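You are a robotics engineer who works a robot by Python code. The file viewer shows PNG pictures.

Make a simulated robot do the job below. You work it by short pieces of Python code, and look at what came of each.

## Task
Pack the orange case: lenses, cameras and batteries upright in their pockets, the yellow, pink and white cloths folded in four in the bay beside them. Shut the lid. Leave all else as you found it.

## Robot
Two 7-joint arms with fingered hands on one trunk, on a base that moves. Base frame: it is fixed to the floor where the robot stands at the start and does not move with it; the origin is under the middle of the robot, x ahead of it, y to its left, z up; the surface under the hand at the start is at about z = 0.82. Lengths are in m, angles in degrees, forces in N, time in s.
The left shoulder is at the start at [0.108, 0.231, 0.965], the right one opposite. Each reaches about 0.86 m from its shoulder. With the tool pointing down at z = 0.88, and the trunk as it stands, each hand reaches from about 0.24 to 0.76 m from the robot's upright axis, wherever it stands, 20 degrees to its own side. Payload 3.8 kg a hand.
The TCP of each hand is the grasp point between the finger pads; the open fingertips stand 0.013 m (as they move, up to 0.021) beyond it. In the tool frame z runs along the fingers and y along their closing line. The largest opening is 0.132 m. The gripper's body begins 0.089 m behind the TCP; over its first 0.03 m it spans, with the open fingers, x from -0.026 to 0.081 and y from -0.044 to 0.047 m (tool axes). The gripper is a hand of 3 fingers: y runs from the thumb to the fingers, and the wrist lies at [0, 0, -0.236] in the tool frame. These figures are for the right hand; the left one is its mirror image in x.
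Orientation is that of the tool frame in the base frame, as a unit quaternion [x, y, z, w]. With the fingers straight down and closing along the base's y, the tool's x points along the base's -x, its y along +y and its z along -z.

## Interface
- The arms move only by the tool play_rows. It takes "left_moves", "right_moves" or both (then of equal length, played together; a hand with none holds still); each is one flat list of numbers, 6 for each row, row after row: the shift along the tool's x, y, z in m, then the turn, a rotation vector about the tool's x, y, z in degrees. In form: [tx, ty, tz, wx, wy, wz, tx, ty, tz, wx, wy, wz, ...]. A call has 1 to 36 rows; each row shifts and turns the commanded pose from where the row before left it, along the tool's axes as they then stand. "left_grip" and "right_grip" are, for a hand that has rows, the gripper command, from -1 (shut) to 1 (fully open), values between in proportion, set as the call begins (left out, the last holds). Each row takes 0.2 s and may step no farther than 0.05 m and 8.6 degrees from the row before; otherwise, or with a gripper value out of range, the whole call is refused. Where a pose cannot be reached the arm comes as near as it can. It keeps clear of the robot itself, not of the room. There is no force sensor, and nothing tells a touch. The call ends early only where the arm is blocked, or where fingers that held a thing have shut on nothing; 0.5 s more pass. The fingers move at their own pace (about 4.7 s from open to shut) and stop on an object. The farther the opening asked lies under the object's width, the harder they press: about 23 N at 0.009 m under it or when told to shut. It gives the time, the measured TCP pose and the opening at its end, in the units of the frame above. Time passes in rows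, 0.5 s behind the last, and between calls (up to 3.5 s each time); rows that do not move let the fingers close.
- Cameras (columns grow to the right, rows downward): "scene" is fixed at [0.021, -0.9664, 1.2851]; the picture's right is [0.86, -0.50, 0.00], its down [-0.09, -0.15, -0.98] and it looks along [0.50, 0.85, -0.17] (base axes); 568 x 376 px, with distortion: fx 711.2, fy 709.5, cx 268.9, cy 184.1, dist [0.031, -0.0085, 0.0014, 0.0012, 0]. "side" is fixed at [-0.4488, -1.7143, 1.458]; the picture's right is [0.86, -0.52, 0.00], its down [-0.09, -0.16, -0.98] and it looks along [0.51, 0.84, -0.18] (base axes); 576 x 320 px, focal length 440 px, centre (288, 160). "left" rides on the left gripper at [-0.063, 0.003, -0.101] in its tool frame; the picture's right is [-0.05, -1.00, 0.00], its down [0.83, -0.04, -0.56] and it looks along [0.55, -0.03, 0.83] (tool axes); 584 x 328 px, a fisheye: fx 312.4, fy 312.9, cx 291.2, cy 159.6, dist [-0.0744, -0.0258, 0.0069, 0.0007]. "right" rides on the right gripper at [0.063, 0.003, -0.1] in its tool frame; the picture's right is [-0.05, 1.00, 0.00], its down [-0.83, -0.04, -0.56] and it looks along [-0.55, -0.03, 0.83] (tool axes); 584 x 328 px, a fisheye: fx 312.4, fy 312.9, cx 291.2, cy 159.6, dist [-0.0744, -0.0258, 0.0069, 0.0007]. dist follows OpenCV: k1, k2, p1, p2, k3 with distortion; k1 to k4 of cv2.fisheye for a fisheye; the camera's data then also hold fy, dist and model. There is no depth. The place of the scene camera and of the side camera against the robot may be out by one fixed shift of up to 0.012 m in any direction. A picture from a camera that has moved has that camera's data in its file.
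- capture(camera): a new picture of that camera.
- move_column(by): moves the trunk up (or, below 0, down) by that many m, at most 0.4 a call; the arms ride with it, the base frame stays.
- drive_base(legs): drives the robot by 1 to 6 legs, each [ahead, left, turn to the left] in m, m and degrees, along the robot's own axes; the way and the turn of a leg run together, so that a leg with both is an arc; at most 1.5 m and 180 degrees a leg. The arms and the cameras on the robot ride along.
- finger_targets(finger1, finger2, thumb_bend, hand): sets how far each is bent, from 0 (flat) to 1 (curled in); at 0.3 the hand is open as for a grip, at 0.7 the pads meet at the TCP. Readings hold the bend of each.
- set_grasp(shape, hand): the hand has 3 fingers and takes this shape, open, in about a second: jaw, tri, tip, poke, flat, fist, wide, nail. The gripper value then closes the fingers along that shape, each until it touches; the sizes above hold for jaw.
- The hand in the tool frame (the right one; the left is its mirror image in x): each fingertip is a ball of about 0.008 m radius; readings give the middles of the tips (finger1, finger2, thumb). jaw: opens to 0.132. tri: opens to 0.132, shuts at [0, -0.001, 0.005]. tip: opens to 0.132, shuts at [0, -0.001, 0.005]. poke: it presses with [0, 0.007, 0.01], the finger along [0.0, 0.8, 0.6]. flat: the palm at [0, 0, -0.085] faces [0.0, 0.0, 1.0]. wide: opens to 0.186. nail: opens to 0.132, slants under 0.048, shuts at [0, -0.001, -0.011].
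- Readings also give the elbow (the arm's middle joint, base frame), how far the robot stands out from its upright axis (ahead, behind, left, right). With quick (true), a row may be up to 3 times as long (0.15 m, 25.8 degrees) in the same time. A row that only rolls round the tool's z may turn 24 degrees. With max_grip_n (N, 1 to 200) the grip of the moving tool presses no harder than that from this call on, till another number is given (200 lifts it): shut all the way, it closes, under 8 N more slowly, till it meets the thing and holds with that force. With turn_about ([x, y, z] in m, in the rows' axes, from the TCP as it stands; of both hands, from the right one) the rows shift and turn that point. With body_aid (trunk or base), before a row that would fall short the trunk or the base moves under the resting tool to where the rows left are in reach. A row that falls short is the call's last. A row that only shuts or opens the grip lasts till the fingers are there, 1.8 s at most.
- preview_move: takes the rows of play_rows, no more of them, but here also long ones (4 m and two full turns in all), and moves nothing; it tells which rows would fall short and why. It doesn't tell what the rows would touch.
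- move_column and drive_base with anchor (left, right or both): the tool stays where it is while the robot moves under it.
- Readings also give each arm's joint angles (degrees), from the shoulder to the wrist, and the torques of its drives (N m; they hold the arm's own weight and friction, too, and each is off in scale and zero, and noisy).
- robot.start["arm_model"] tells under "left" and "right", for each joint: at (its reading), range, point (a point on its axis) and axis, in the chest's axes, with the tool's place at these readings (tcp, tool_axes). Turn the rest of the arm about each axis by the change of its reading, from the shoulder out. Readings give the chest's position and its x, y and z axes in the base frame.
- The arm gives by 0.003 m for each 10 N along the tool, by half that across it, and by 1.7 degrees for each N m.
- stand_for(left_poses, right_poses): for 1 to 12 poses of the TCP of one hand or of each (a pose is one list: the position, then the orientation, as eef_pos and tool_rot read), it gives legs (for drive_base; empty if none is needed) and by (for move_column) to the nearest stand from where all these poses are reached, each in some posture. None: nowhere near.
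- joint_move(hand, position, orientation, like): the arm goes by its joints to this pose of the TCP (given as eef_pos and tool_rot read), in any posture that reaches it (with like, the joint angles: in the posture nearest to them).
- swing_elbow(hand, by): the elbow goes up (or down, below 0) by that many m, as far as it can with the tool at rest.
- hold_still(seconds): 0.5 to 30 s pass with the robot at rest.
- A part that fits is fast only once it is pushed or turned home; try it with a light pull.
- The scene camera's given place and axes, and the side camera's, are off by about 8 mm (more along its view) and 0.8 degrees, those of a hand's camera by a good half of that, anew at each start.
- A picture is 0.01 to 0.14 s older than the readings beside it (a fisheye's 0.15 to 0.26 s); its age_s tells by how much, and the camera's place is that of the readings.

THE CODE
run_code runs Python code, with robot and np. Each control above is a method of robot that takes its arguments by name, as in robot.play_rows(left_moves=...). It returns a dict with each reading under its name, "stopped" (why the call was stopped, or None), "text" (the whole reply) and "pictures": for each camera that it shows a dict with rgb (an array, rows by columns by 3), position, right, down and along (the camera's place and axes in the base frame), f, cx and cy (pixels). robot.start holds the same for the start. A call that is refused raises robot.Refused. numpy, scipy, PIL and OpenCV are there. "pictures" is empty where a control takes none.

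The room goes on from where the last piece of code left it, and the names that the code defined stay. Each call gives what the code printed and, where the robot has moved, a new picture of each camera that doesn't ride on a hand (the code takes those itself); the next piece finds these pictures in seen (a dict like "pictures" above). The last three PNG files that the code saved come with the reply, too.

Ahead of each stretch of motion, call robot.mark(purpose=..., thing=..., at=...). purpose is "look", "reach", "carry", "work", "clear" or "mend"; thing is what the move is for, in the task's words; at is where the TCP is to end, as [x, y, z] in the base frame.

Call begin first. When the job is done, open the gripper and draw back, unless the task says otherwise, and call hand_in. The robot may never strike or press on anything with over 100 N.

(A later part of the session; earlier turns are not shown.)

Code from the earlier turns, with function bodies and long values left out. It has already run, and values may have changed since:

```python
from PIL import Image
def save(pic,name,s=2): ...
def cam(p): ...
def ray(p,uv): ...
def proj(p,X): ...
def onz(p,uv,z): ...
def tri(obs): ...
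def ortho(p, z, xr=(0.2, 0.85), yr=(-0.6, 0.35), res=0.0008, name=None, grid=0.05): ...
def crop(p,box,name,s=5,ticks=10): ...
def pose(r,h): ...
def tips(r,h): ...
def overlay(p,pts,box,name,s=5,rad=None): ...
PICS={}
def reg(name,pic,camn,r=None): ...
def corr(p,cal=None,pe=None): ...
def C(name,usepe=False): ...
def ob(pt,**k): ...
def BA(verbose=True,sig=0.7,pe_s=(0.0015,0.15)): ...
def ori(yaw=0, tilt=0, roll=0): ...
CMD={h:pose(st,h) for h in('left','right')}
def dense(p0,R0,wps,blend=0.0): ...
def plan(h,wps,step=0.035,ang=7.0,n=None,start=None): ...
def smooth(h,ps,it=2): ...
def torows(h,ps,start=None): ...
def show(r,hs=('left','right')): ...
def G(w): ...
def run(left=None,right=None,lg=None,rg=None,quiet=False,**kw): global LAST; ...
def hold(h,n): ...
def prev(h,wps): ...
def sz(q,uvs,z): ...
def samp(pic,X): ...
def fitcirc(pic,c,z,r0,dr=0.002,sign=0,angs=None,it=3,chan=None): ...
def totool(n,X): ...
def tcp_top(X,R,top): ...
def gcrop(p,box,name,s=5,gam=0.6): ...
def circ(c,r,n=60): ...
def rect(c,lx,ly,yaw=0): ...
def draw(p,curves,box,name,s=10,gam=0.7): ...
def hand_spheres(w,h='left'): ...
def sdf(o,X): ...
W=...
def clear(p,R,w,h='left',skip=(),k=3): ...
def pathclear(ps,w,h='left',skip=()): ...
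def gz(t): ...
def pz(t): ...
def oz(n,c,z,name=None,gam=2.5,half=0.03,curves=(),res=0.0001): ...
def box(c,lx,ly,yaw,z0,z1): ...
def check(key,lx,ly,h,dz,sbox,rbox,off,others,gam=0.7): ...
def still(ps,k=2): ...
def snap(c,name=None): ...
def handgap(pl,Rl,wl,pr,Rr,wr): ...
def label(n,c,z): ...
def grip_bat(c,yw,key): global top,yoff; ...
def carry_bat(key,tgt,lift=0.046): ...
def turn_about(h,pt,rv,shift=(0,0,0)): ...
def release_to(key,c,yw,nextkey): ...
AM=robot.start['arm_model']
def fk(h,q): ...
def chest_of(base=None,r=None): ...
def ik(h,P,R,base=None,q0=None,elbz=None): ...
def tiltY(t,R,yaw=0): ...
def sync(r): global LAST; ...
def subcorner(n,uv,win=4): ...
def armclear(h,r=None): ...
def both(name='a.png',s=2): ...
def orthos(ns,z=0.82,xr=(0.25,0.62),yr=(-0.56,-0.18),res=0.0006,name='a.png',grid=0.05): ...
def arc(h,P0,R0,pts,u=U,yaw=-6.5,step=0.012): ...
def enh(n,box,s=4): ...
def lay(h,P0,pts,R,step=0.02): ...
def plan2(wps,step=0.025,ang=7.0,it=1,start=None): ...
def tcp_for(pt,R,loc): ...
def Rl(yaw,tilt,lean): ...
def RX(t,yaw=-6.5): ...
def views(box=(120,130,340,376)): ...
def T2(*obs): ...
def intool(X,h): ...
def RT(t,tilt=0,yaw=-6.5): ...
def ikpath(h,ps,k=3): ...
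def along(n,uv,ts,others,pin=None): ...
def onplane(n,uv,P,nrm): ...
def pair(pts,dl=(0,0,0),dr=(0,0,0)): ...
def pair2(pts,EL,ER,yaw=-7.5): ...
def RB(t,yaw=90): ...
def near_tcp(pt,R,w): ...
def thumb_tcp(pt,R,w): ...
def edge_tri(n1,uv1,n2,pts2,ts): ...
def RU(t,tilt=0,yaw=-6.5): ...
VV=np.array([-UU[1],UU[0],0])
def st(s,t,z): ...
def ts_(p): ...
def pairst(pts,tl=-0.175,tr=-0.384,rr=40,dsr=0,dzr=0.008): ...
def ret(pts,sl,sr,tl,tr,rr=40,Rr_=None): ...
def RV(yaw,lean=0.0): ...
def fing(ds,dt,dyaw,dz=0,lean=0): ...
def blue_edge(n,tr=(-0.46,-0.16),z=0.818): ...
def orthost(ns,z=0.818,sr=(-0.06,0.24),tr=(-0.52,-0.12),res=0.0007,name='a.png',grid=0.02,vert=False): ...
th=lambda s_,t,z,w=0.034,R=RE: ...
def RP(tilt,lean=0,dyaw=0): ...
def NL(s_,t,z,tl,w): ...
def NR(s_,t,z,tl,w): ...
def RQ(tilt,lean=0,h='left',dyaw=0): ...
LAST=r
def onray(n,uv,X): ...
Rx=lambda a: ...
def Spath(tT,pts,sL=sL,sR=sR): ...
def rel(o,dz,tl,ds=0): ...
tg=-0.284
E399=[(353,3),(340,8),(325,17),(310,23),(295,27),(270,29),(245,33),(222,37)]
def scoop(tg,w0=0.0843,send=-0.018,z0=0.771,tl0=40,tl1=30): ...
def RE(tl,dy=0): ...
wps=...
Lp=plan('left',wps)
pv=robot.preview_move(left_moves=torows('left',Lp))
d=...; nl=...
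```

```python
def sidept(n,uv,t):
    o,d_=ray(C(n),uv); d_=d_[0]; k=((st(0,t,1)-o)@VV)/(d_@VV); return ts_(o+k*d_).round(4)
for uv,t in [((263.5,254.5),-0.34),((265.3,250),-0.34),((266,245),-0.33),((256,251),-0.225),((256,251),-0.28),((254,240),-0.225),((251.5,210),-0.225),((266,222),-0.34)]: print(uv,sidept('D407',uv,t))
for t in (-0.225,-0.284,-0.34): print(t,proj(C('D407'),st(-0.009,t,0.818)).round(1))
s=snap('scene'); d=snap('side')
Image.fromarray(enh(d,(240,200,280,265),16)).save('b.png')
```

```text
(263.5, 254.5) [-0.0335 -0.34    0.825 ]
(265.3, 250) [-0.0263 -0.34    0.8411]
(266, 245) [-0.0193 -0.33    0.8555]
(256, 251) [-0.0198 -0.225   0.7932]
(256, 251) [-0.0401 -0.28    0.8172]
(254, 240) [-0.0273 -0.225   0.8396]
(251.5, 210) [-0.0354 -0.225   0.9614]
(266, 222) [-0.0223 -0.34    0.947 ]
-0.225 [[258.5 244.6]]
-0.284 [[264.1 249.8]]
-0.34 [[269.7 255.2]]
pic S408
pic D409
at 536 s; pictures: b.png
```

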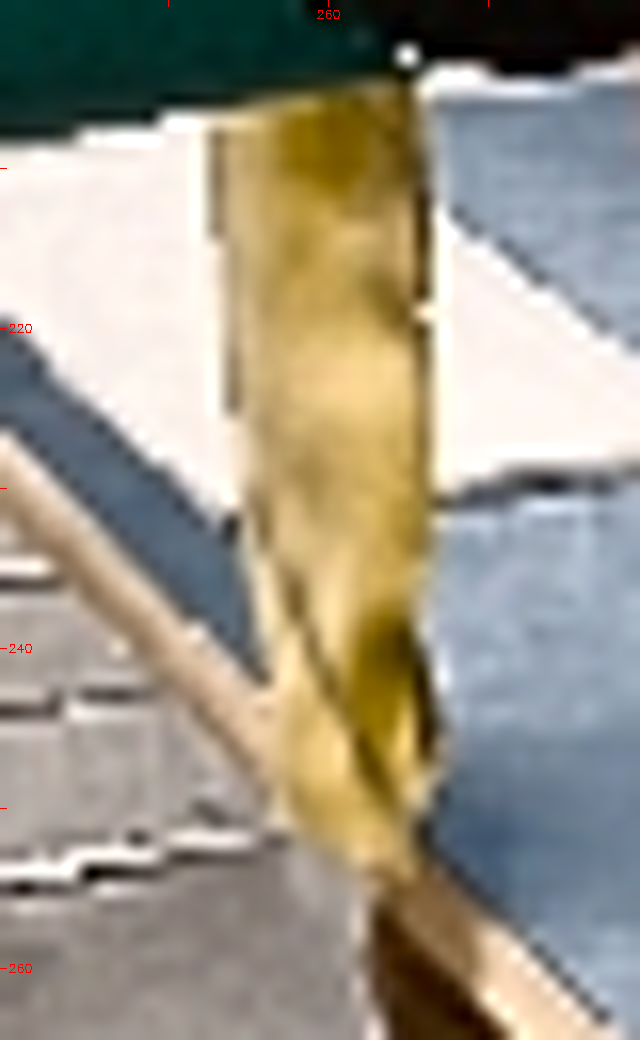

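```python
wps=[(st(-0.034,tg,1.022),RE(10),0.014),(st(-0.009,tg,1.012),RE(10),0.014),(st(0.041,tg,1.005),RE(11),0.018),(st(0.087,tg,0.985),RE(13),0.018),(st(0.108,tg,0.952),RE(16),0.018),(st(0.113,tg,0.928),RE(19),0.014)]
Lp=smooth(plan('left',wps)) if False else plan('left',wps)
print(len(Lp),min(handgap(p,R,0,*CMD['right'],0.024) for p,R in Lp))
pv=robot.preview_move(left_moves=torows('left',Lp)); print(pv['text'][:60])
if pv['text'].startswith('every row'):
    robot.mark(purpose='work',thing='yellow cloth',at=list(map(float,Lp[-1][0])))
    r=run(left=still(Lp,1),lg=-1)
    nl=snap('left'); d=snap('side'); Image.fromarray(crop(PICS[d],(225,190,320,285),None,10)).save('b.png')
    Image.fromarray(crop(PICS[nl],(0,0,440,328),None,3)).save('a.png')
```

```text
16 0.09940514952319884
every row is in reach
left fingertips at the last pose, as n
left pos [ 0.4086 -0.3326  0.9282] err mm [ 0.4 -0.3  0.2] deg 0.3 w 0.0 bend [0.71, 0.71, 0.7] elb [0.2639, -0.0421, 1.2291] q [135.6, 38.4, -100.4, 90.8, 95.2, -68.5, -98.5]
t 539.3 stopped None chest [-0.1122, -0.2469, 1.0928] base [-0.1494, -0.2435, -7.7]
pic L410
pic D411
at 540 s; pictures: scene, side, b.png, a.png
```

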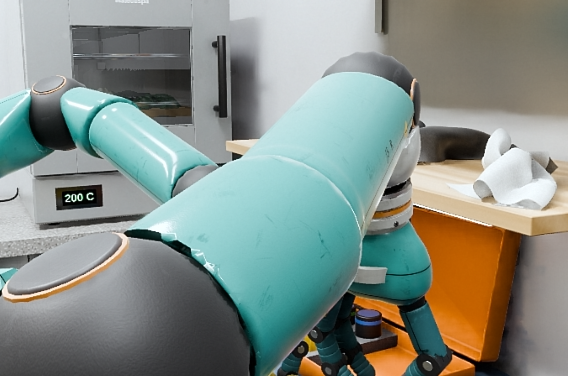

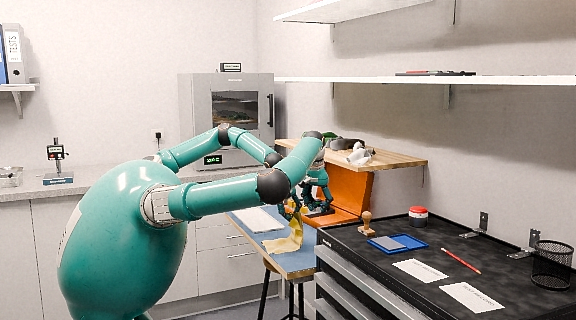

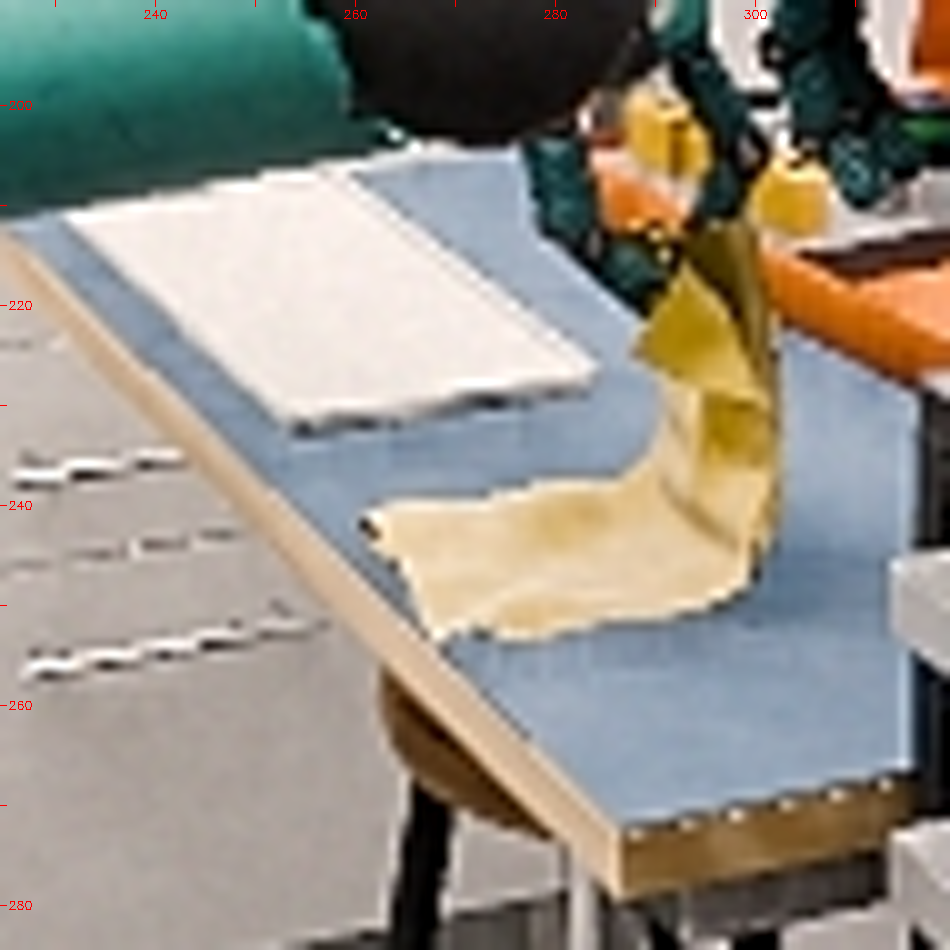

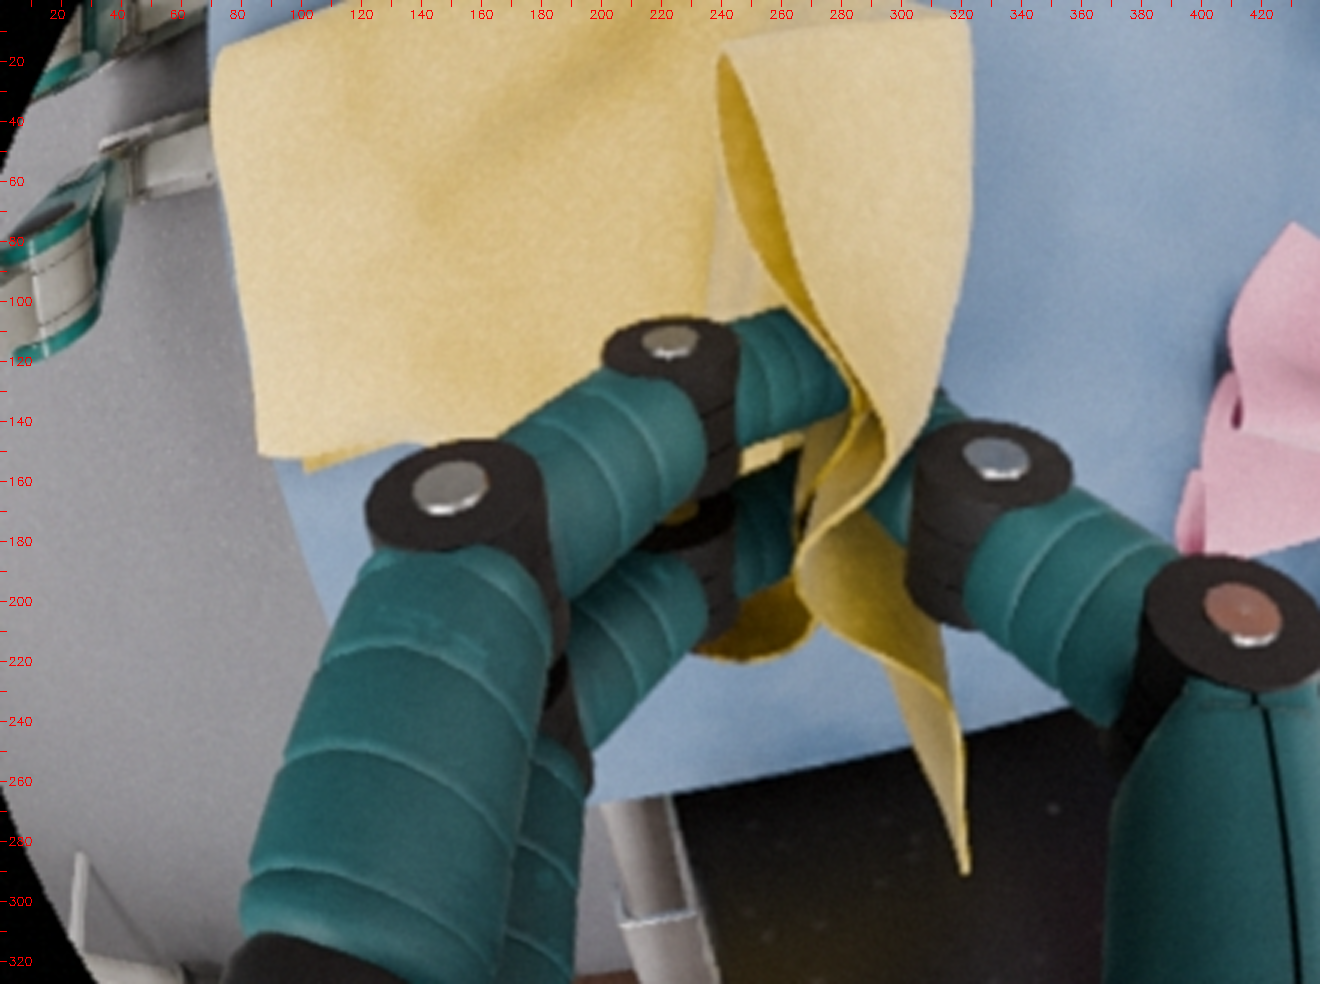

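```python
for uv in [(74,16),(86,151),(101,157),(130,138)]: print(uv,ts_(onz(C('L410'),[uv],0.823)[0]).round(4))
print(W)
yb=-0.187
wps=[((0.435,-0.315,0.99),RE(21,1),0.025),((0.47,-0.27,1.048),RB(25,86),0.025),((0.495,-0.205,1.052),RB(32,88),0.022),((0.53,yb,1.02),RB(42,89),0.02),((0.58,yb,0.98),RB(50,89),0.022),((0.67,yb,0.952),RB(55,89),0.022),((0.745,yb,0.937),RB(55,89),0.019),((0.772,yb,0.93),RB(55,89),0.014)]
Lp=smooth(plan('left',wps),'left') if False else plan('left',wps)
print(len(Lp),pathclear(Lp,0,'left'))
pv=robot.preview_move(left_moves=torows('left',Lp)); print(pv['text'][:200])
q=None
for p,R in Lp[::3]+Lp[-1:]:
    a=ik('left',p,R,q0=q); q=a[0]; print(p.round(3),a)
```

```text
(74, 16) [-0.0007 -0.2247  0.823 ]
(86, 151) [-0.0098 -0.3289  0.823 ]
(101, 157) [ 0.0023 -0.3365  0.823 ]
(130, 138) [ 0.0309 -0.3248  0.823 ]
{'table': {'c': (0.6, -0.16), 's': (0.56, 0.76), 'yaw': -6.5, 'z': (0.78, 0.818)}, 'foam': {'c': (0.692, -0.009), 's': (0.19, 0.183), 'yaw': -1.3, 'z': (0.82, 0.843)}, 'wallL': {'c': (0.692, 0.0845), 's': (0.2, 0.004), 'yaw': -1.3, 'z': (0.82, 0.856)}, 'wallR': {'c': (0.684, -0.271), 's': (0.2, 0.004), 'yaw': -1.3, 'z': (0.82, 0.856)}, 'wallF': {'c': (0.589, -0.093), 's': (0.004, 0.36), 'yaw': -1.3, 'z': (0.82, 0.856)}, 'wallB': {'c': (0.787, -0.093), 's': (0.004, 0.36), 'yaw': -1.3, 'z': (0.82, 0.856)}, 'lidbot': {'c': (0.81, -0.093), 's': (0.03, 0.36), 'yaw': -1.3, 'z': (0.85, 0.863)}, 'lidtop': {'c': (0.83, -0.093), 's': (0.035, 0.36), 'yaw': -1.3, 'z': (1.05, 1.06)}, 'lidL': {'c': (0.82, 0.083), 's': (0.045, 0.004), 'yaw': -1.3, 'z': (0.86, 1.06)}, 'lidR': {'c': (0.812, -0.273), 's': (0.045, 0.004), 'yaw': -1.3, 'z': (0.86, 1.06)}, 'shelf': {'c': (0.737, -0.195), 's': (0.32, 0.77), 'yaw': -6.5, 'z': (1.128, 1.153)}, 'chest': {'c': (0.553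, -0.93), 's': (0.47, 0.68), 'yaw': -7.5, 'z': (0.1, 0.963)}, 'stamp': {'c': (0.47, -0.68), 'r': 0.03, 'z': (0.96, 1.04)}, 'upper': {'c': (0.72, -0.5), 's': (0.34, 1.6), 'yaw': -6.5, 'z': (1.43, 1.47)}, 'tray': {'c': (0.42, 0.012), 's': (0.14, 0.32), 'yaw': -6.5, 'z': (0.818, 0.83)}, 'items': {'c': (0.695, -0.01), 's': (0.15, 0.165), 'yaw': -1.3, 'z': (0.84, 0.879)}}
29 [('shelf', 20.3), ('lidbot', 53.4), ('wallB', 57.2), ('lidtop', 62.9)]
left hand would fall short: row 29 (row 29: the arm is stretched; short by 0.013 m and 0.0 degrees; the last pose is in reach with the trunk moved by -0.05 m; with body_aid the robot looks for a place
[ 0.417 -0.327  0.949] (array([ 137.,   40., -100.,   90.,   96.,  -70., -100.]), 0.0, array([ 0.26 , -0.037,  1.238]))
[ 0.444 -0.304  1.004] (array([ 140.,   44.,  -98.,   87.,   98.,  -74., -106.]), 0.0, array([ 0.251, -0.018,  1.258]))
[ 0.47  -0.27   1.048] (array([ 143.,   47.,  -98.,   85.,   98.,  -77., -111.]), 0.0, array([0.243, 0.003, 1.272]))
[ 0.489 -0.221  1.051] (array([ 143.,   56., -100.,   92.,   92.,  -73., -109.]), 0.0, array([0.235, 0.048, 1.272]))
[ 0.518 -0.193  1.031] (array([ 140.,   60., -103.,   98.,   79.,  -67., -102.]), 0.0, array([0.234, 0.073, 1.259]))
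[ 0.563 -0.187  0.993] (array([ 134.,   58., -105.,   97.,   63.,  -60.,  -93.]), 0.0, array([0.25, 0.07, 1.23]))
[ 0.616 -0.187  0.969] (array([ 129.,   54., -107.,   87.,   55.,  -54.,  -92.]), 0.0, array([0.265, 0.05 , 1.203]))
[ 0.67  -0.187  0.952] (array([ 124.,   48., -107.,   72.,   54.,  -47.,  -96.]), 0.0, array([0.278, 0.023, 1.176]))
[ 0.715 -0.187  0.943] (array([ 120.,   41., -105.,   54.,   61.,  -41., -108.]), 0.0, array([ 0.286, -0.011,  1.146]))
[ 0.758 -0.187  0.934] (array([ 114.,   25.,  -94.,   18.,   76.,  -36., -138.]), 0.0, array([ 0.282, -0.087,  1.091]))
[ 0.772 -0.187  0.93 ] (array([ 112.,   22.,  -91.,   11.,   77.,  -33., -145.]), 9.6, array([ 0.278, -0.102,  1.08 ]))
at 540 s; pictures: scene, side
```

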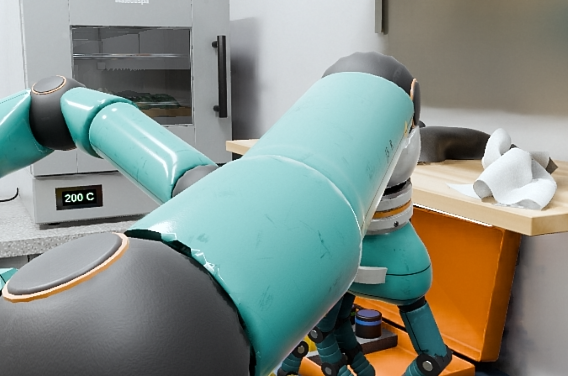

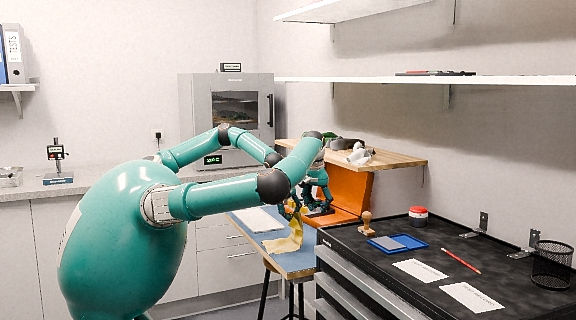

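```python
print(np.array(AM['left']['range']).round(0).tolist()); print(np.array(AM['right']['range']).round(0).tolist())
b0=np.array([-0.1494,-0.2435,-7.7])
tests=[('far','left',np.array((0.772,yb,0.93)),RB(58,89)),('ret','left',np.array((0.73,yb,0.866)),RB(42,89)),('end','left',np.array((0.695,yb,0.848)),RB(34,89)),
 ('edge0','left',*NL(-0.06,-0.284,0.79,38,0.085)),('edge1','left',*NL(-0.075,-0.284,0.86,30,0.085)),('edge2','left',*NL(-0.018,-0.284,0.8285,30,0)),
 ('S0','left',st(-0.03,-0.375,1.085),RQ(0,4)),('S1','left',st(-0.03,-0.207,0.935),RQ(20,4)),('S2','left',st(-0.022,-0.305,0.843),RQ(30,4)),
 ('R0','right',st(0.17,-0.375,1.085),RQ(0,9,'right')),('R2','right',st(0.176,-0.305,0.846),RQ(30,9,'right'))]
for d in (0,0.03,0.045):
    b=b0+[d*np.cos(np.radians(-7.7)),d*np.sin(np.radians(-7.7)),0]; print('d',d)
    for n,h,p,R in tests:
        a=ik(h,p,R,base=b); print('  ',n,a[0],a[1])
print([k for k in LAST.keys()]); print(LAST.get('stands_out'))
```

```text
[[-66.0, 170.0], [-23.0, 147.0], [-147.0, 147.0], [2.0, 144.0], [-164.0, 164.0], [-115.0, 115.0], [-172.0, 172.0]]
[[-66.0, 170.0], [-23.0, 147.0], [-147.0, 147.0], [2.0, 144.0], [-164.0, 164.0], [-115.0, 115.0], [-172.0, 172.0]]
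d 0
   far [ 111.   22.  -84.   11.   67.  -31. -141.] 4.9
   ret [ 110.   21.  -89.   11.   85.  -43. -151.] 5.5
   end [ 112.   24.  -98.   18.   96.  -50. -150.] 0.0
   edge0 [ 126.   28. -104.  126.   54.  -85.  -46.] 0.0
   edge1 [ 137.   35. -100.  126.   73.  -77.  -54.] 0.0
   edge2 [ 129.   33. -103.  122.   64.  -76.  -55.] 0.0
   S0 [152.  29. -88.  79. 124. -89.  -8.] 0.0
   S1 [ 149.   38. -110.  107.  116.  -80.   -3.] 0.0
   S2 [ 134.   11. -107.   79.  111.  -91.   -1.] 0.0
   R0 [ 131.   46.  -74.   62.   98. -101.  -44.] 0.0
   R2 [ 99.  49. -69.  76. 100. -60. -49.] 0.0
d 0.03
   far [ 116.   36. -103.   43.   60.  -36. -111.] 0.0
   ret [ 115.   35. -104.   41.   82.  -43. -128.] 0.0
   end [ 116.   37. -103.   47.   87.  -49. -130.] 0.0
   edge0 [ 126.   25. -103.  129.   54.  -89.  -40.] 0.0
   edge1 [138.  33. -98. 130.  73. -79. -49.] 0.0
   edge2 [ 129.   31. -102.  126.   64.  -79.  -49.] 0.0
   S0 [153.  30. -87.  85. 126. -87.  -3.] 0.0
   S1 [ 150.   38. -109.  113.  117.  -79.    2.] 0.0
   S2 [ 136.   11. -106.   85.  112.  -89.    5.] 0.0
   R0 [ 131.   50.  -73.   73.  100. -101.  -38.] 0.0
   R2 [ 97.  52. -69.  86.  98. -59. -43.] 0.0
d 0.045
   far [ 119.   39. -109.   51.   57.  -36. -102.] 0.0
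   ret [ 118.   38. -108.   50.   79.  -42. -120.] 0.0
   end [ 117.   40. -106.   55.   84.  -48. -124.] 0.0
   edge0 [ 127.   23. -104.  131.   56.  -90.  -37.] 0.0
   edge1 [139.  31. -98. 132.  74. -80. -46.] 0.0
   edge2 [ 130.   29. -102.  128.   64.  -80.  -46.] 0.0
   S0 [154.  30. -86.  88. 126. -87.  -1.] 0.0
   S1 [ 150.   39. -107.  116.  117.  -79.    5.] 0.0
   S2 [ 142.    9. -112.   87.  119.  -83.    4.] 0.0
   R0 [ 131.   52.  -72.   77.  101. -101.  -35.] 0.0
   R2 [ 97.  54. -69.  90.  96. -58. -40.] 0.0
['stopped', 'text', 't', 'left_eef_pos', 'left_tool_rot', 'left_grip_width', 'left_shape', 'left_bend', 'left_fingertips', 'left_joint angles', 'left_joint torques', 'left_elbow', 'right_eef_pos', 'right_tool_rot', 'right_grip_width', 'right_shape', 'right_bend', 'right_fingertips', 'right_joint angles', 'right_joint torques', 'right_elbow', "left joints allow a turn about the tool's z of", 'trunk travel left (down, up)', 'robot x, y, heading', 'stands out', 'chest position', 'chest axes', 'pictures']
None
at 540 s; pictures: none, as the robot has not moved
```

```python
robot.mark(purpose='carry',thing='yellow cloth',at=[0.772,yb,0.93])
r=robot.drive_base(legs=[[0.04,0,0]]); sync(r); LAST=r; show(r,['left','right'])
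wps=[((0.462,-0.32,0.99),RE(21,1),0.025),((0.478,-0.272,1.048),RB(25,86),0.025),((0.495,-0.205,1.052),RB(32,88),0.022),((0.53,yb,1.018),RB(43,89),0.02),((0.58,yb,0.978),RB(52,89),0.022),((0.67,yb,0.952),RB(56,89),0.022),((0.745,yb,0.937),RB(56,89),0.019),((0.772,yb,0.93),RB(56,89),0.014)]
Lp=smooth('left',plan('left',wps),1)
print(len(Lp),pathclear(Lp,0,'left'))
pv=robot.preview_move(left_moves=torows('left',Lp)); print(pv['text'][:200])
nl=snap('left'); Image.fromarray(crop(PICS[nl],(0,0,440,328),None,2)).save('a.png')
```

```text
left pos [ 0.4488 -0.3382  0.9269] err mm [0. 0. 0.] deg 0.0 w 0.0 bend [0.71, 0.71, 0.7] elb [0.3032, -0.0479, 1.2288] q [135.6, 38.3, -100.4, 90.7, 95.2, -68.5, -98.6]
right pos [ 0.4134 -0.5418  1.0296] err mm [0. 0. 0.] deg 0.0 w 0.025 bend [0.63, 0.62, 0.62] elb [0.132, -0.74, 1.1812] q [115.2, 75.5, -65.7, 94.4, 104.5, -90.5, -68.1]
t 540.8 stopped None chest [-0.0714, -0.2524, 1.0926] base [-0.1092, -0.2448, -8.0]
29 [('shelf', 24.2), ('lidbot', 53.3), ('wallB', 56.9), ('lidtop', 63.9)]
every row is in reach
left fingertips at the last pose, as now bent (base frame): [[0.774, -0.175, 0.925], [0.772, -0.199, 0.925], [0.777, -0.187, 0.934]]
pic L412
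at 541 s; pictures: scene, side, a.png
```

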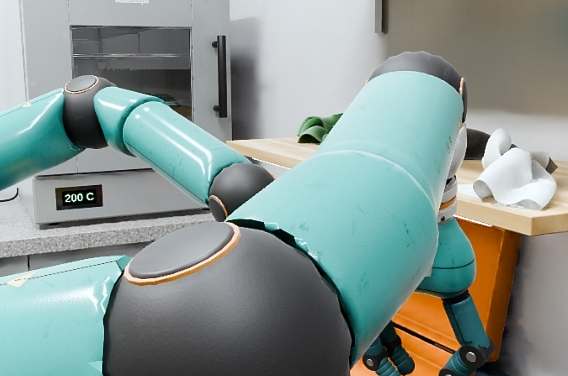

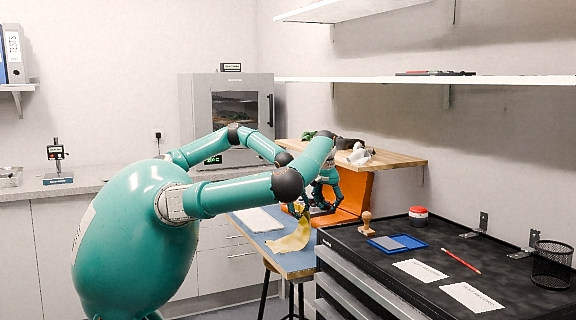

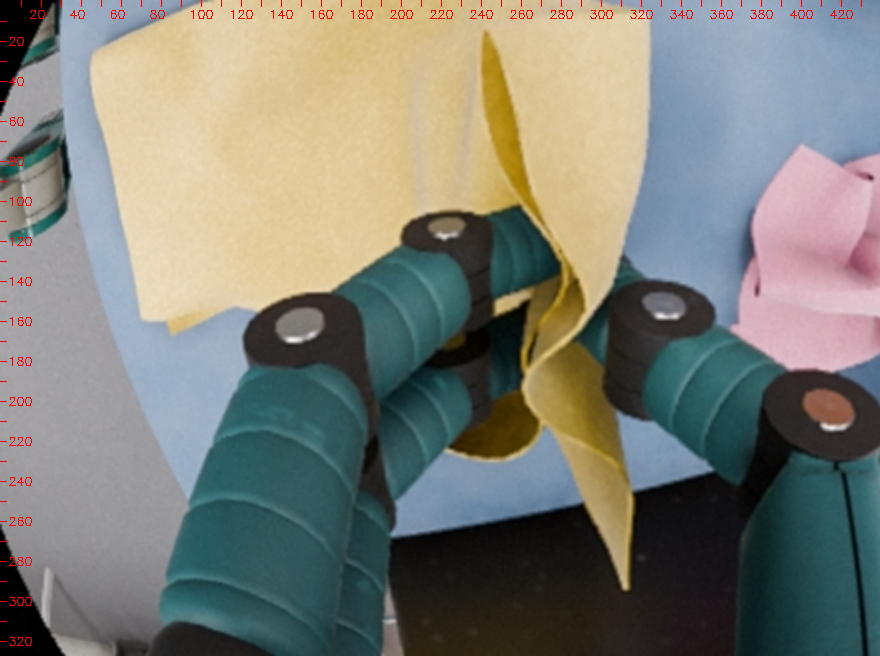

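```python
for uv in [(46,26),(70,159)]: print(uv,ts_(onz(C('L412'),[uv],0.823)[0]).round(4),ts_(pose(LAST,'left')[0]).round(4))
k=[i for i,(p,R) in enumerate(Lp) if p[0]>0.675][0]
rest=Lp[k+1:]
r=run(left=still(Lp[:k+1],1),lg=-1)
nl=snap('left'); d=snap('side'); Image.fromarray(crop(PICS[d],(255,165,350,250),None,10)).save('b.png')
Image.fromarray(crop(PICS[nl],(0,0,584,328),None,2)).save('a.png')
```

```text
(46, 26) [ 0.0115 -0.2249  0.823 ] [ 0.154  -0.2852  0.9269]
(70, 159) [ 0.0106 -0.3345  0.823 ] [ 0.154  -0.2852  0.9269]
left pos [ 0.6835 -0.1871  0.9501] err mm [-1.5 -0.1  1.1] deg 0.2 w 0.0 bend [0.71, 0.71, 0.7] elb [0.312, 0.0359, 1.1849] q [125.5, 51.3, -108.5, 81.7, 48.0, -49.8, -87.9]
t 546.5 stopped None chest [-0.073, -0.2521, 1.0926] base [-0.1091, -0.2448, -8.0]
pic L413
pic D414
at 547 s; pictures: scene, side, b.png, a.png
```

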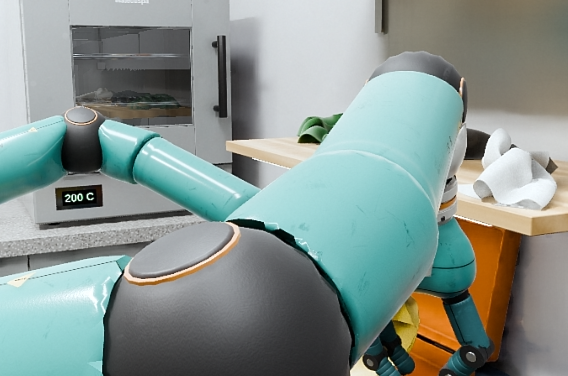

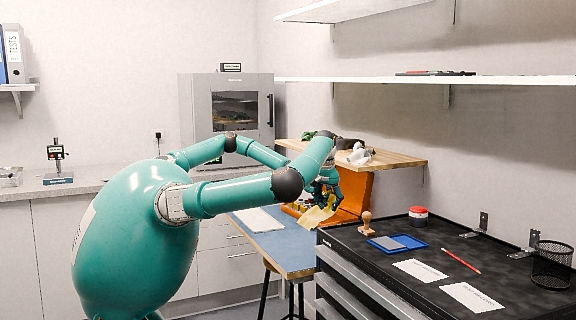

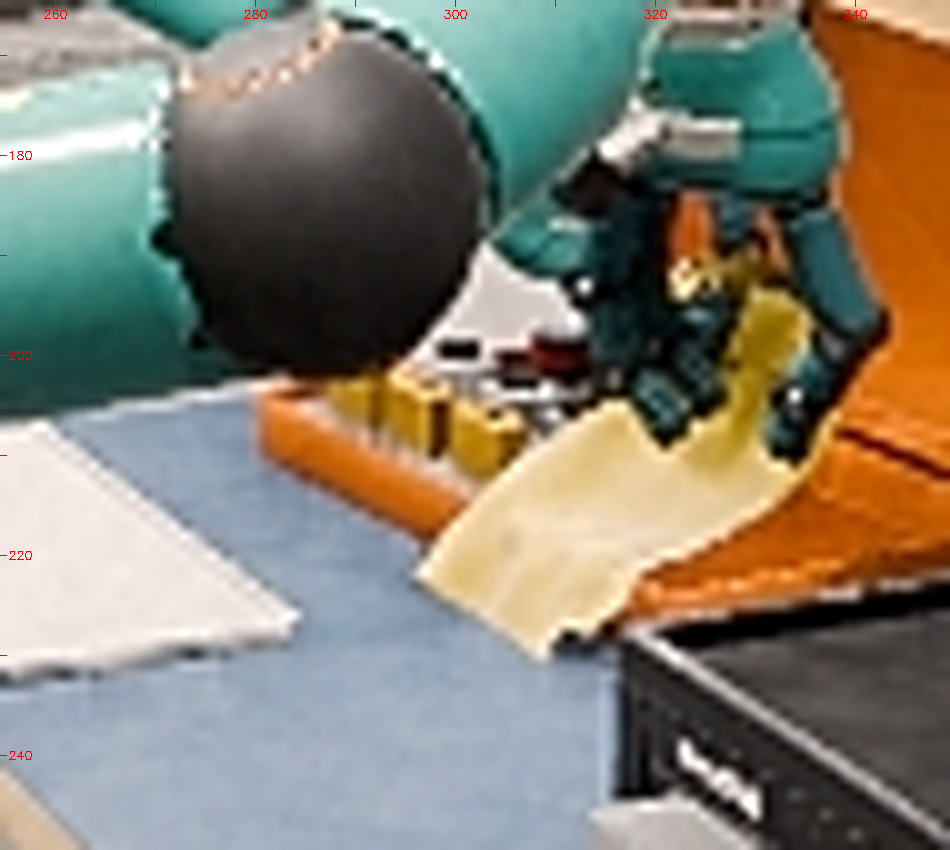

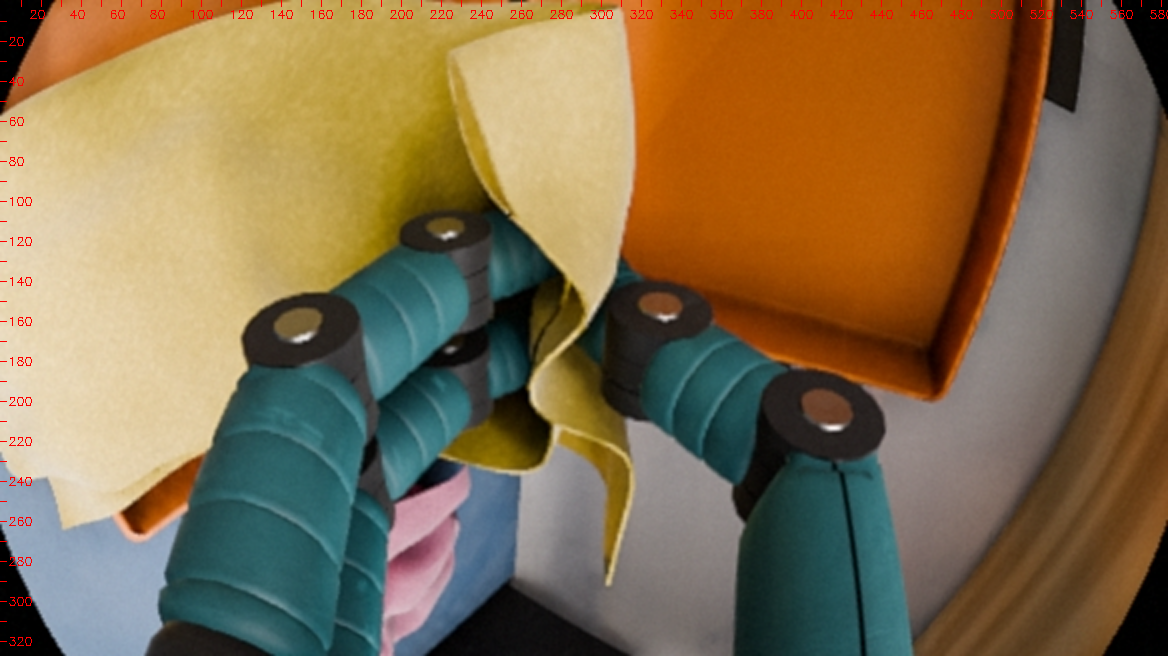

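```python
r=run(left=still(rest,2),lg=-1)
nl=snap('left'); d=snap('side'); Image.fromarray(crop(PICS[d],(275,165,370,250),None,10)).save('b.png')
Image.fromarray(crop(PICS[nl],(0,0,584,328),None,2)).save('a.png')
nr=snap('right'); Image.fromarray(crop(PICS[nr],(0,0,584,328),None,2)).save('c.png')
```

```text
left pos [ 0.7708 -0.1876  0.9313] err mm [-1.2 -0.6  1.3] deg 0.2 w 0.0 bend [0.71, 0.71, 0.7] elb [0.3271, -0.03, 1.1319] q [118.8, 37.6, -107.3, 47.1, 63.5, -36.6, -109.8]
t 548.5 stopped None chest [-0.0727, -0.2521, 1.0921] base [-0.1091, -0.2448, -8.0]
pic L415
pic D416
pic R417
at 549 s; pictures: scene, side, b.png, a.png, c.png
```

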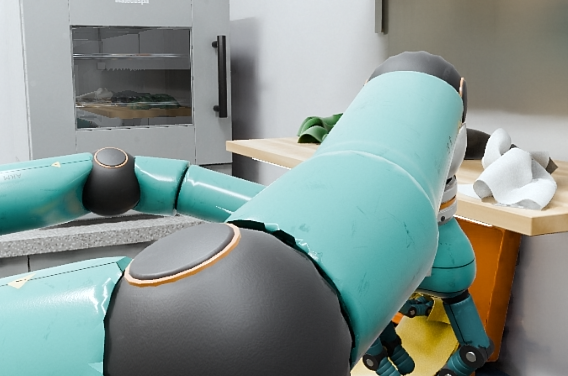

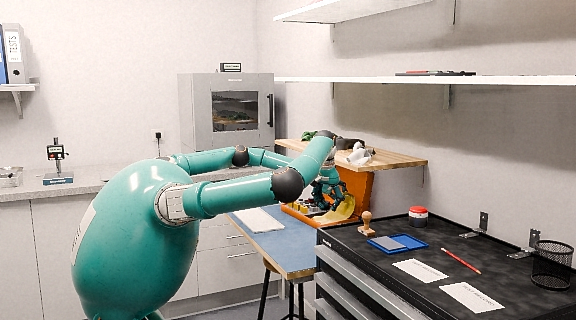

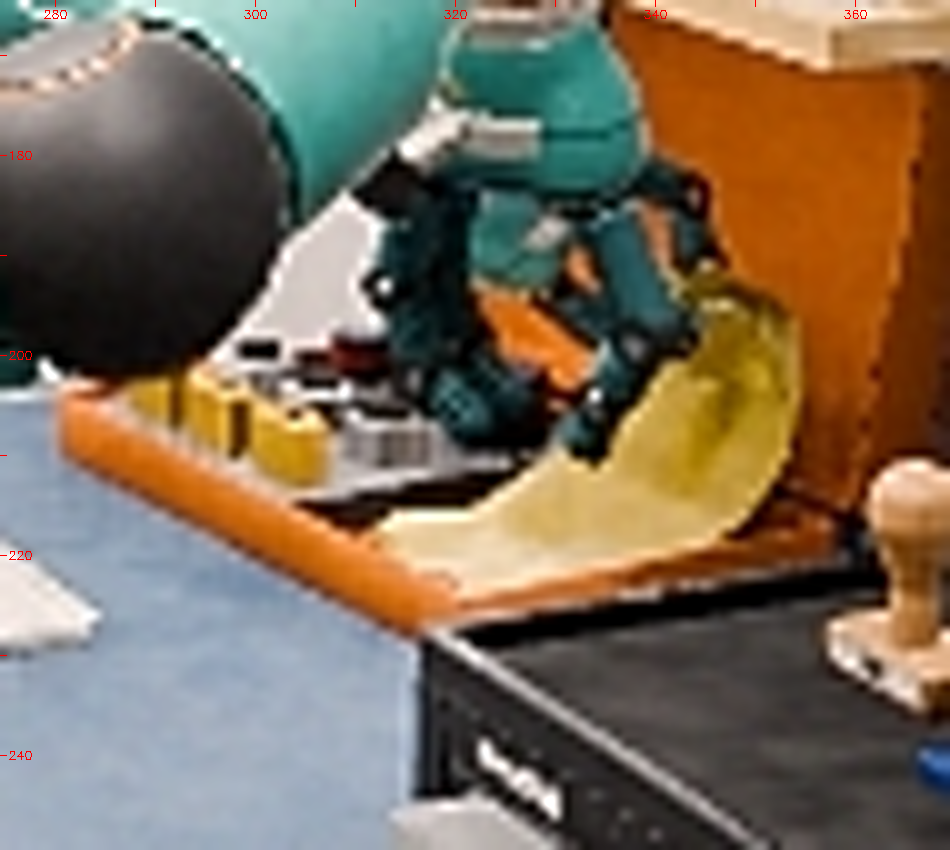

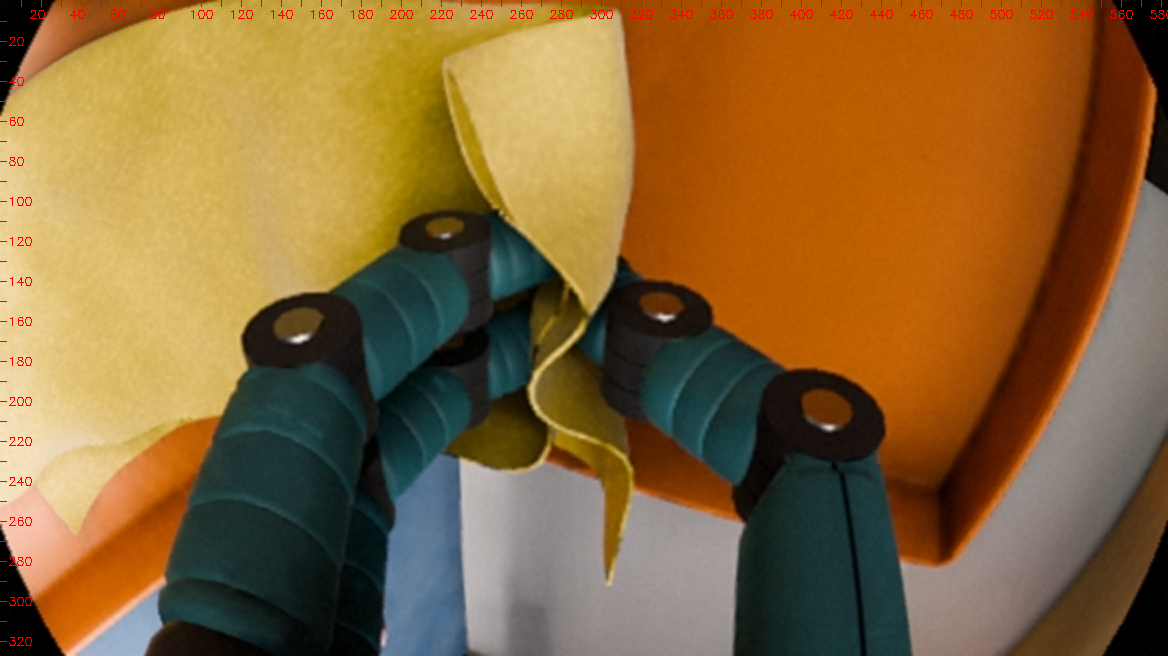

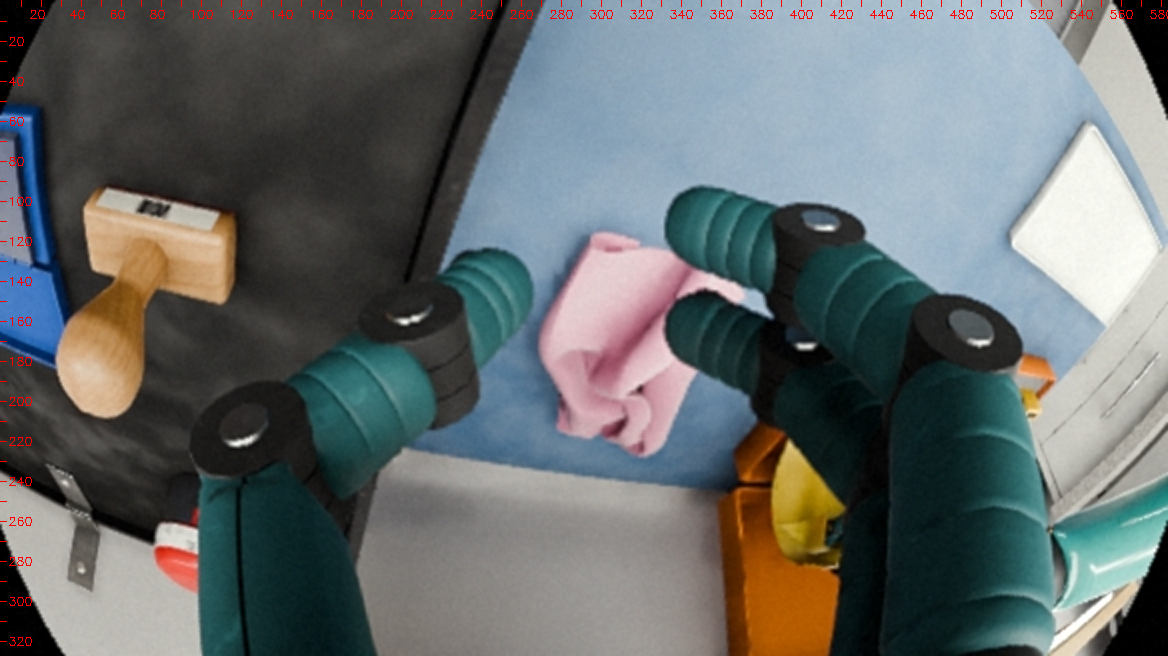

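```python
for uv,z in [((38,266),0.825),((18,243),0.827),((0,252),0.827),((60,240),0.825),((100,209),0.826),((0,58),0.835),((20,38),0.835),((60,15),0.835),((30,298),0.823),((100,232),0.823)]: print(uv,onz(C('L415'),[uv],z)[0].round(4))
for uv in [(312,217.5),(321,215.5)]: print(uv,onz(C('D416'),[uv],0.838)[0].round(3))
Image.fromarray(enh('L415',(0,170,130,320),7)).save('a.png')
```

```text
(38, 266) [ 0.6514 -0.253   0.825 ]
(18, 243) [ 0.6487 -0.2277  0.827 ]
(0, 252) [ 0.63   -0.2237  0.827 ]
(60, 240) [ 0.6797 -0.2478  0.825 ]
(100, 209) [ 0.7185 -0.246   0.826 ]
(0, 58) [ 0.6815 -0.1277  0.835 ]
(20, 38) [ 0.6955 -0.124   0.835 ]
(60, 15) [ 0.7208 -0.1224  0.835 ]
(30, 298) [ 0.6238 -0.2714  0.823 ]
(100, 232) [ 0.7112 -0.2645  0.823 ]
(312, 217.5) [ 0.626 -0.141  0.838]
(321, 215.5) [ 0.678 -0.138  0.838]
at 549 s; pictures: a.png
```

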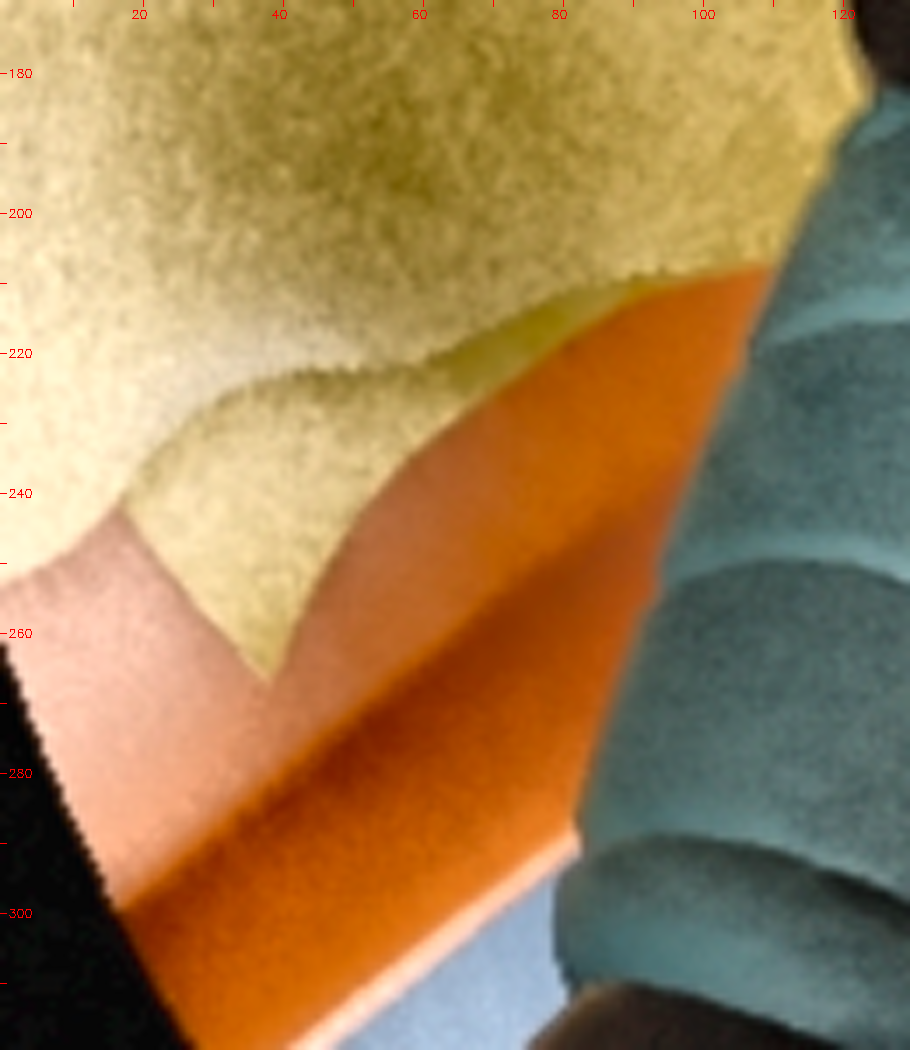

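```python
wps=[((0.757,yb,0.908),RB(52,89),0.014),((0.736,yb,0.885),RB(47,89),0.016),((0.711,yb,0.867),RB(42,89),0.016),((0.692,yb,0.856),RB(39,89),0.012),((0.683,yb,0.853),RB(38,89),0.01)]
Lp=smooth('left',plan('left',wps),1)
print(len(Lp),pathclear(Lp,0,'left'))
relp=plan('left',[((0.671,yb,0.857),RB(37,89),0.008),((0.653,yb,0.866),RB(35,89),0.011),((0.633,yb,0.888),RB(33,89),0.017)],start=Lp[-1])
print(pathclear([Lp[-1]]+relp,0.024,'left'))
pv=robot.preview_move(left_moves=torows('left',Lp)); print(pv['text'][:60])
if pv['text'].startswith('every row'):
    robot.mark(purpose='work',thing='yellow cloth',at=list(map(float,Lp[-1][0])))
    r=run(left=still(Lp,1),lg=-1)
    nl=snap('left'); d=snap('side'); Image.fromarray(crop(PICS[d],(275,165,370,250),None,10)).save('b.png')
    Image.fromarray(crop(PICS[nl],(0,0,584,328),None,2)).save('a.png')
```

```text
9 [('table', 18.1), ('wallF', 21.5), ('shelf', 30.4), ('wallB', 40.9)]
[('wallF', 6.2), ('table', 10.7), ('items', 41.8), ('shelf', 43.6)]
every row is in reach
left fingertips at the last pose, as n
left pos [ 0.6822 -0.187   0.8548] err mm [-0.8  0.   1.8] deg 0.4 w 0.0 bend [0.71, 0.71, 0.7] elb [0.3251, 0.004, 1.1399] q [118.4, 43.7, -106.8, 64.1, 74.4, -46.3, -112.2]
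t 550.7 stopped None chest [-0.0728, -0.2521, 1.0926] base [-0.1091, -0.2448, -8.0]
pic L418
pic D419
at 551 s; pictures: scene, side, b.png, a.png
```

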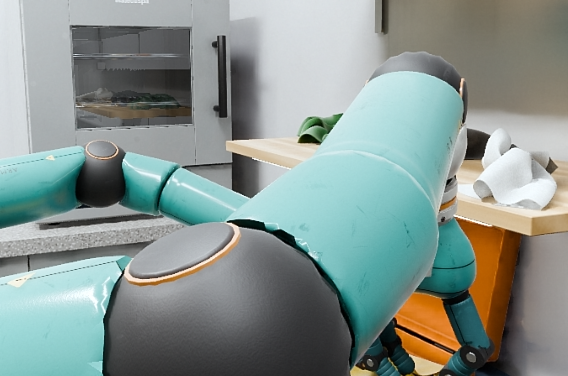

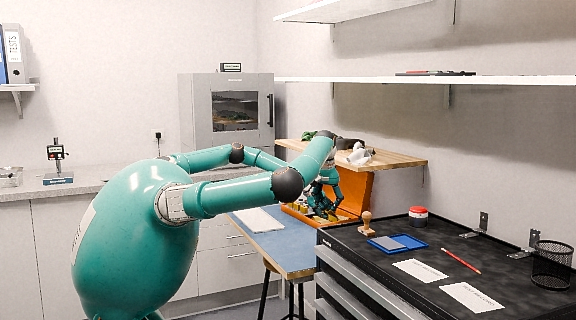

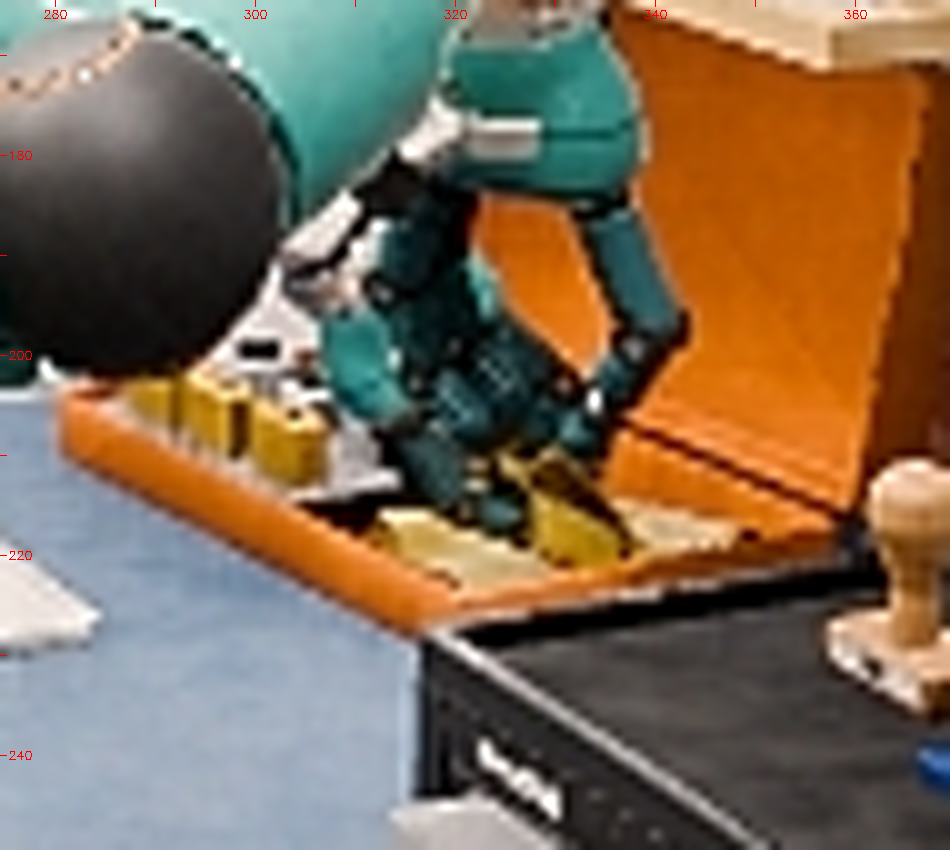

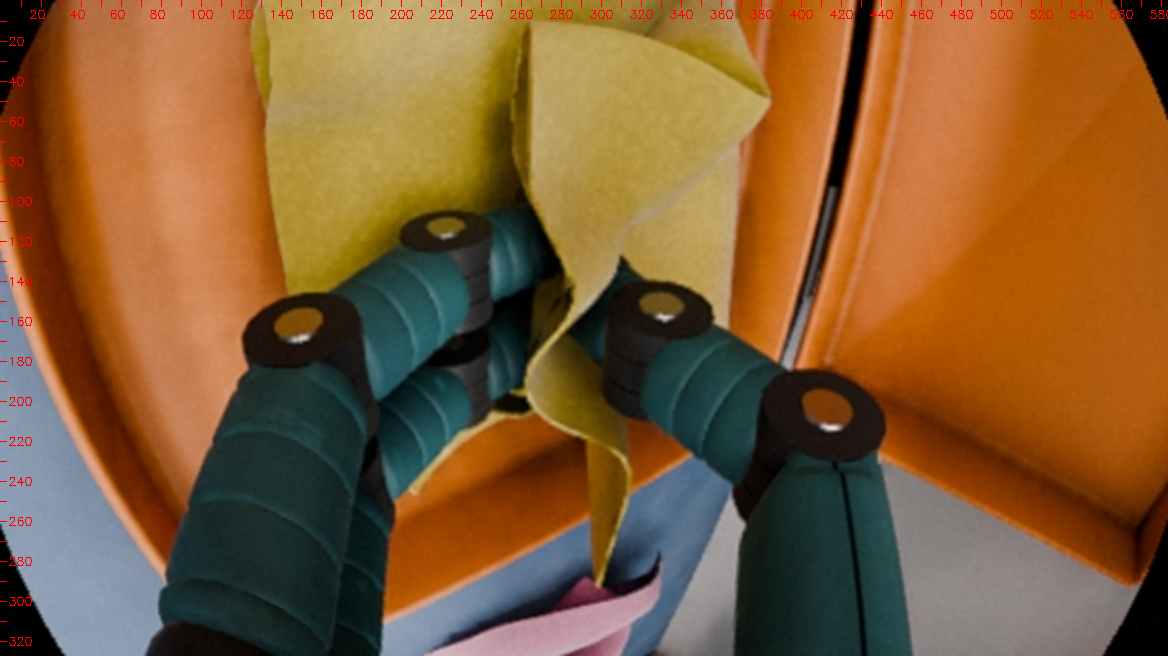

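```python
for uv,z in [((133,60),0.83),((143,145),0.828),((125,20),0.826),((207,246),0.825),((367,100),0.835),((364,150),0.835),((383,48),0.855),((265,11),0.865)]: print(uv,onz(C('L418'),[uv],z)[0].round(4))
X=T2(('L418',(299,292)),('D419',(337.5,219.5)))
X=T2(('L418',(383,48)),('L418',(383,48))) if False else None
```

```text
(133, 60) [ 0.6364 -0.1463  0.83  ]
(143, 145) [ 0.6348 -0.181   0.828 ]
(125, 20) [ 0.6353 -0.1316  0.826 ]
(207, 246) [ 0.6538 -0.2556  0.825 ]
(367, 100) [ 0.7597 -0.1912  0.835 ]
(364, 150) [ 0.7655 -0.2283  0.835 ]
(383, 48) [ 0.7392 -0.152   0.855 ]
(265, 11) [ 0.6676 -0.1319  0.865 ]
[ 0.6777 -0.269   0.8641] [0.0093, 0.0093]
at 551 s; pictures: none, as the robot has not moved
```

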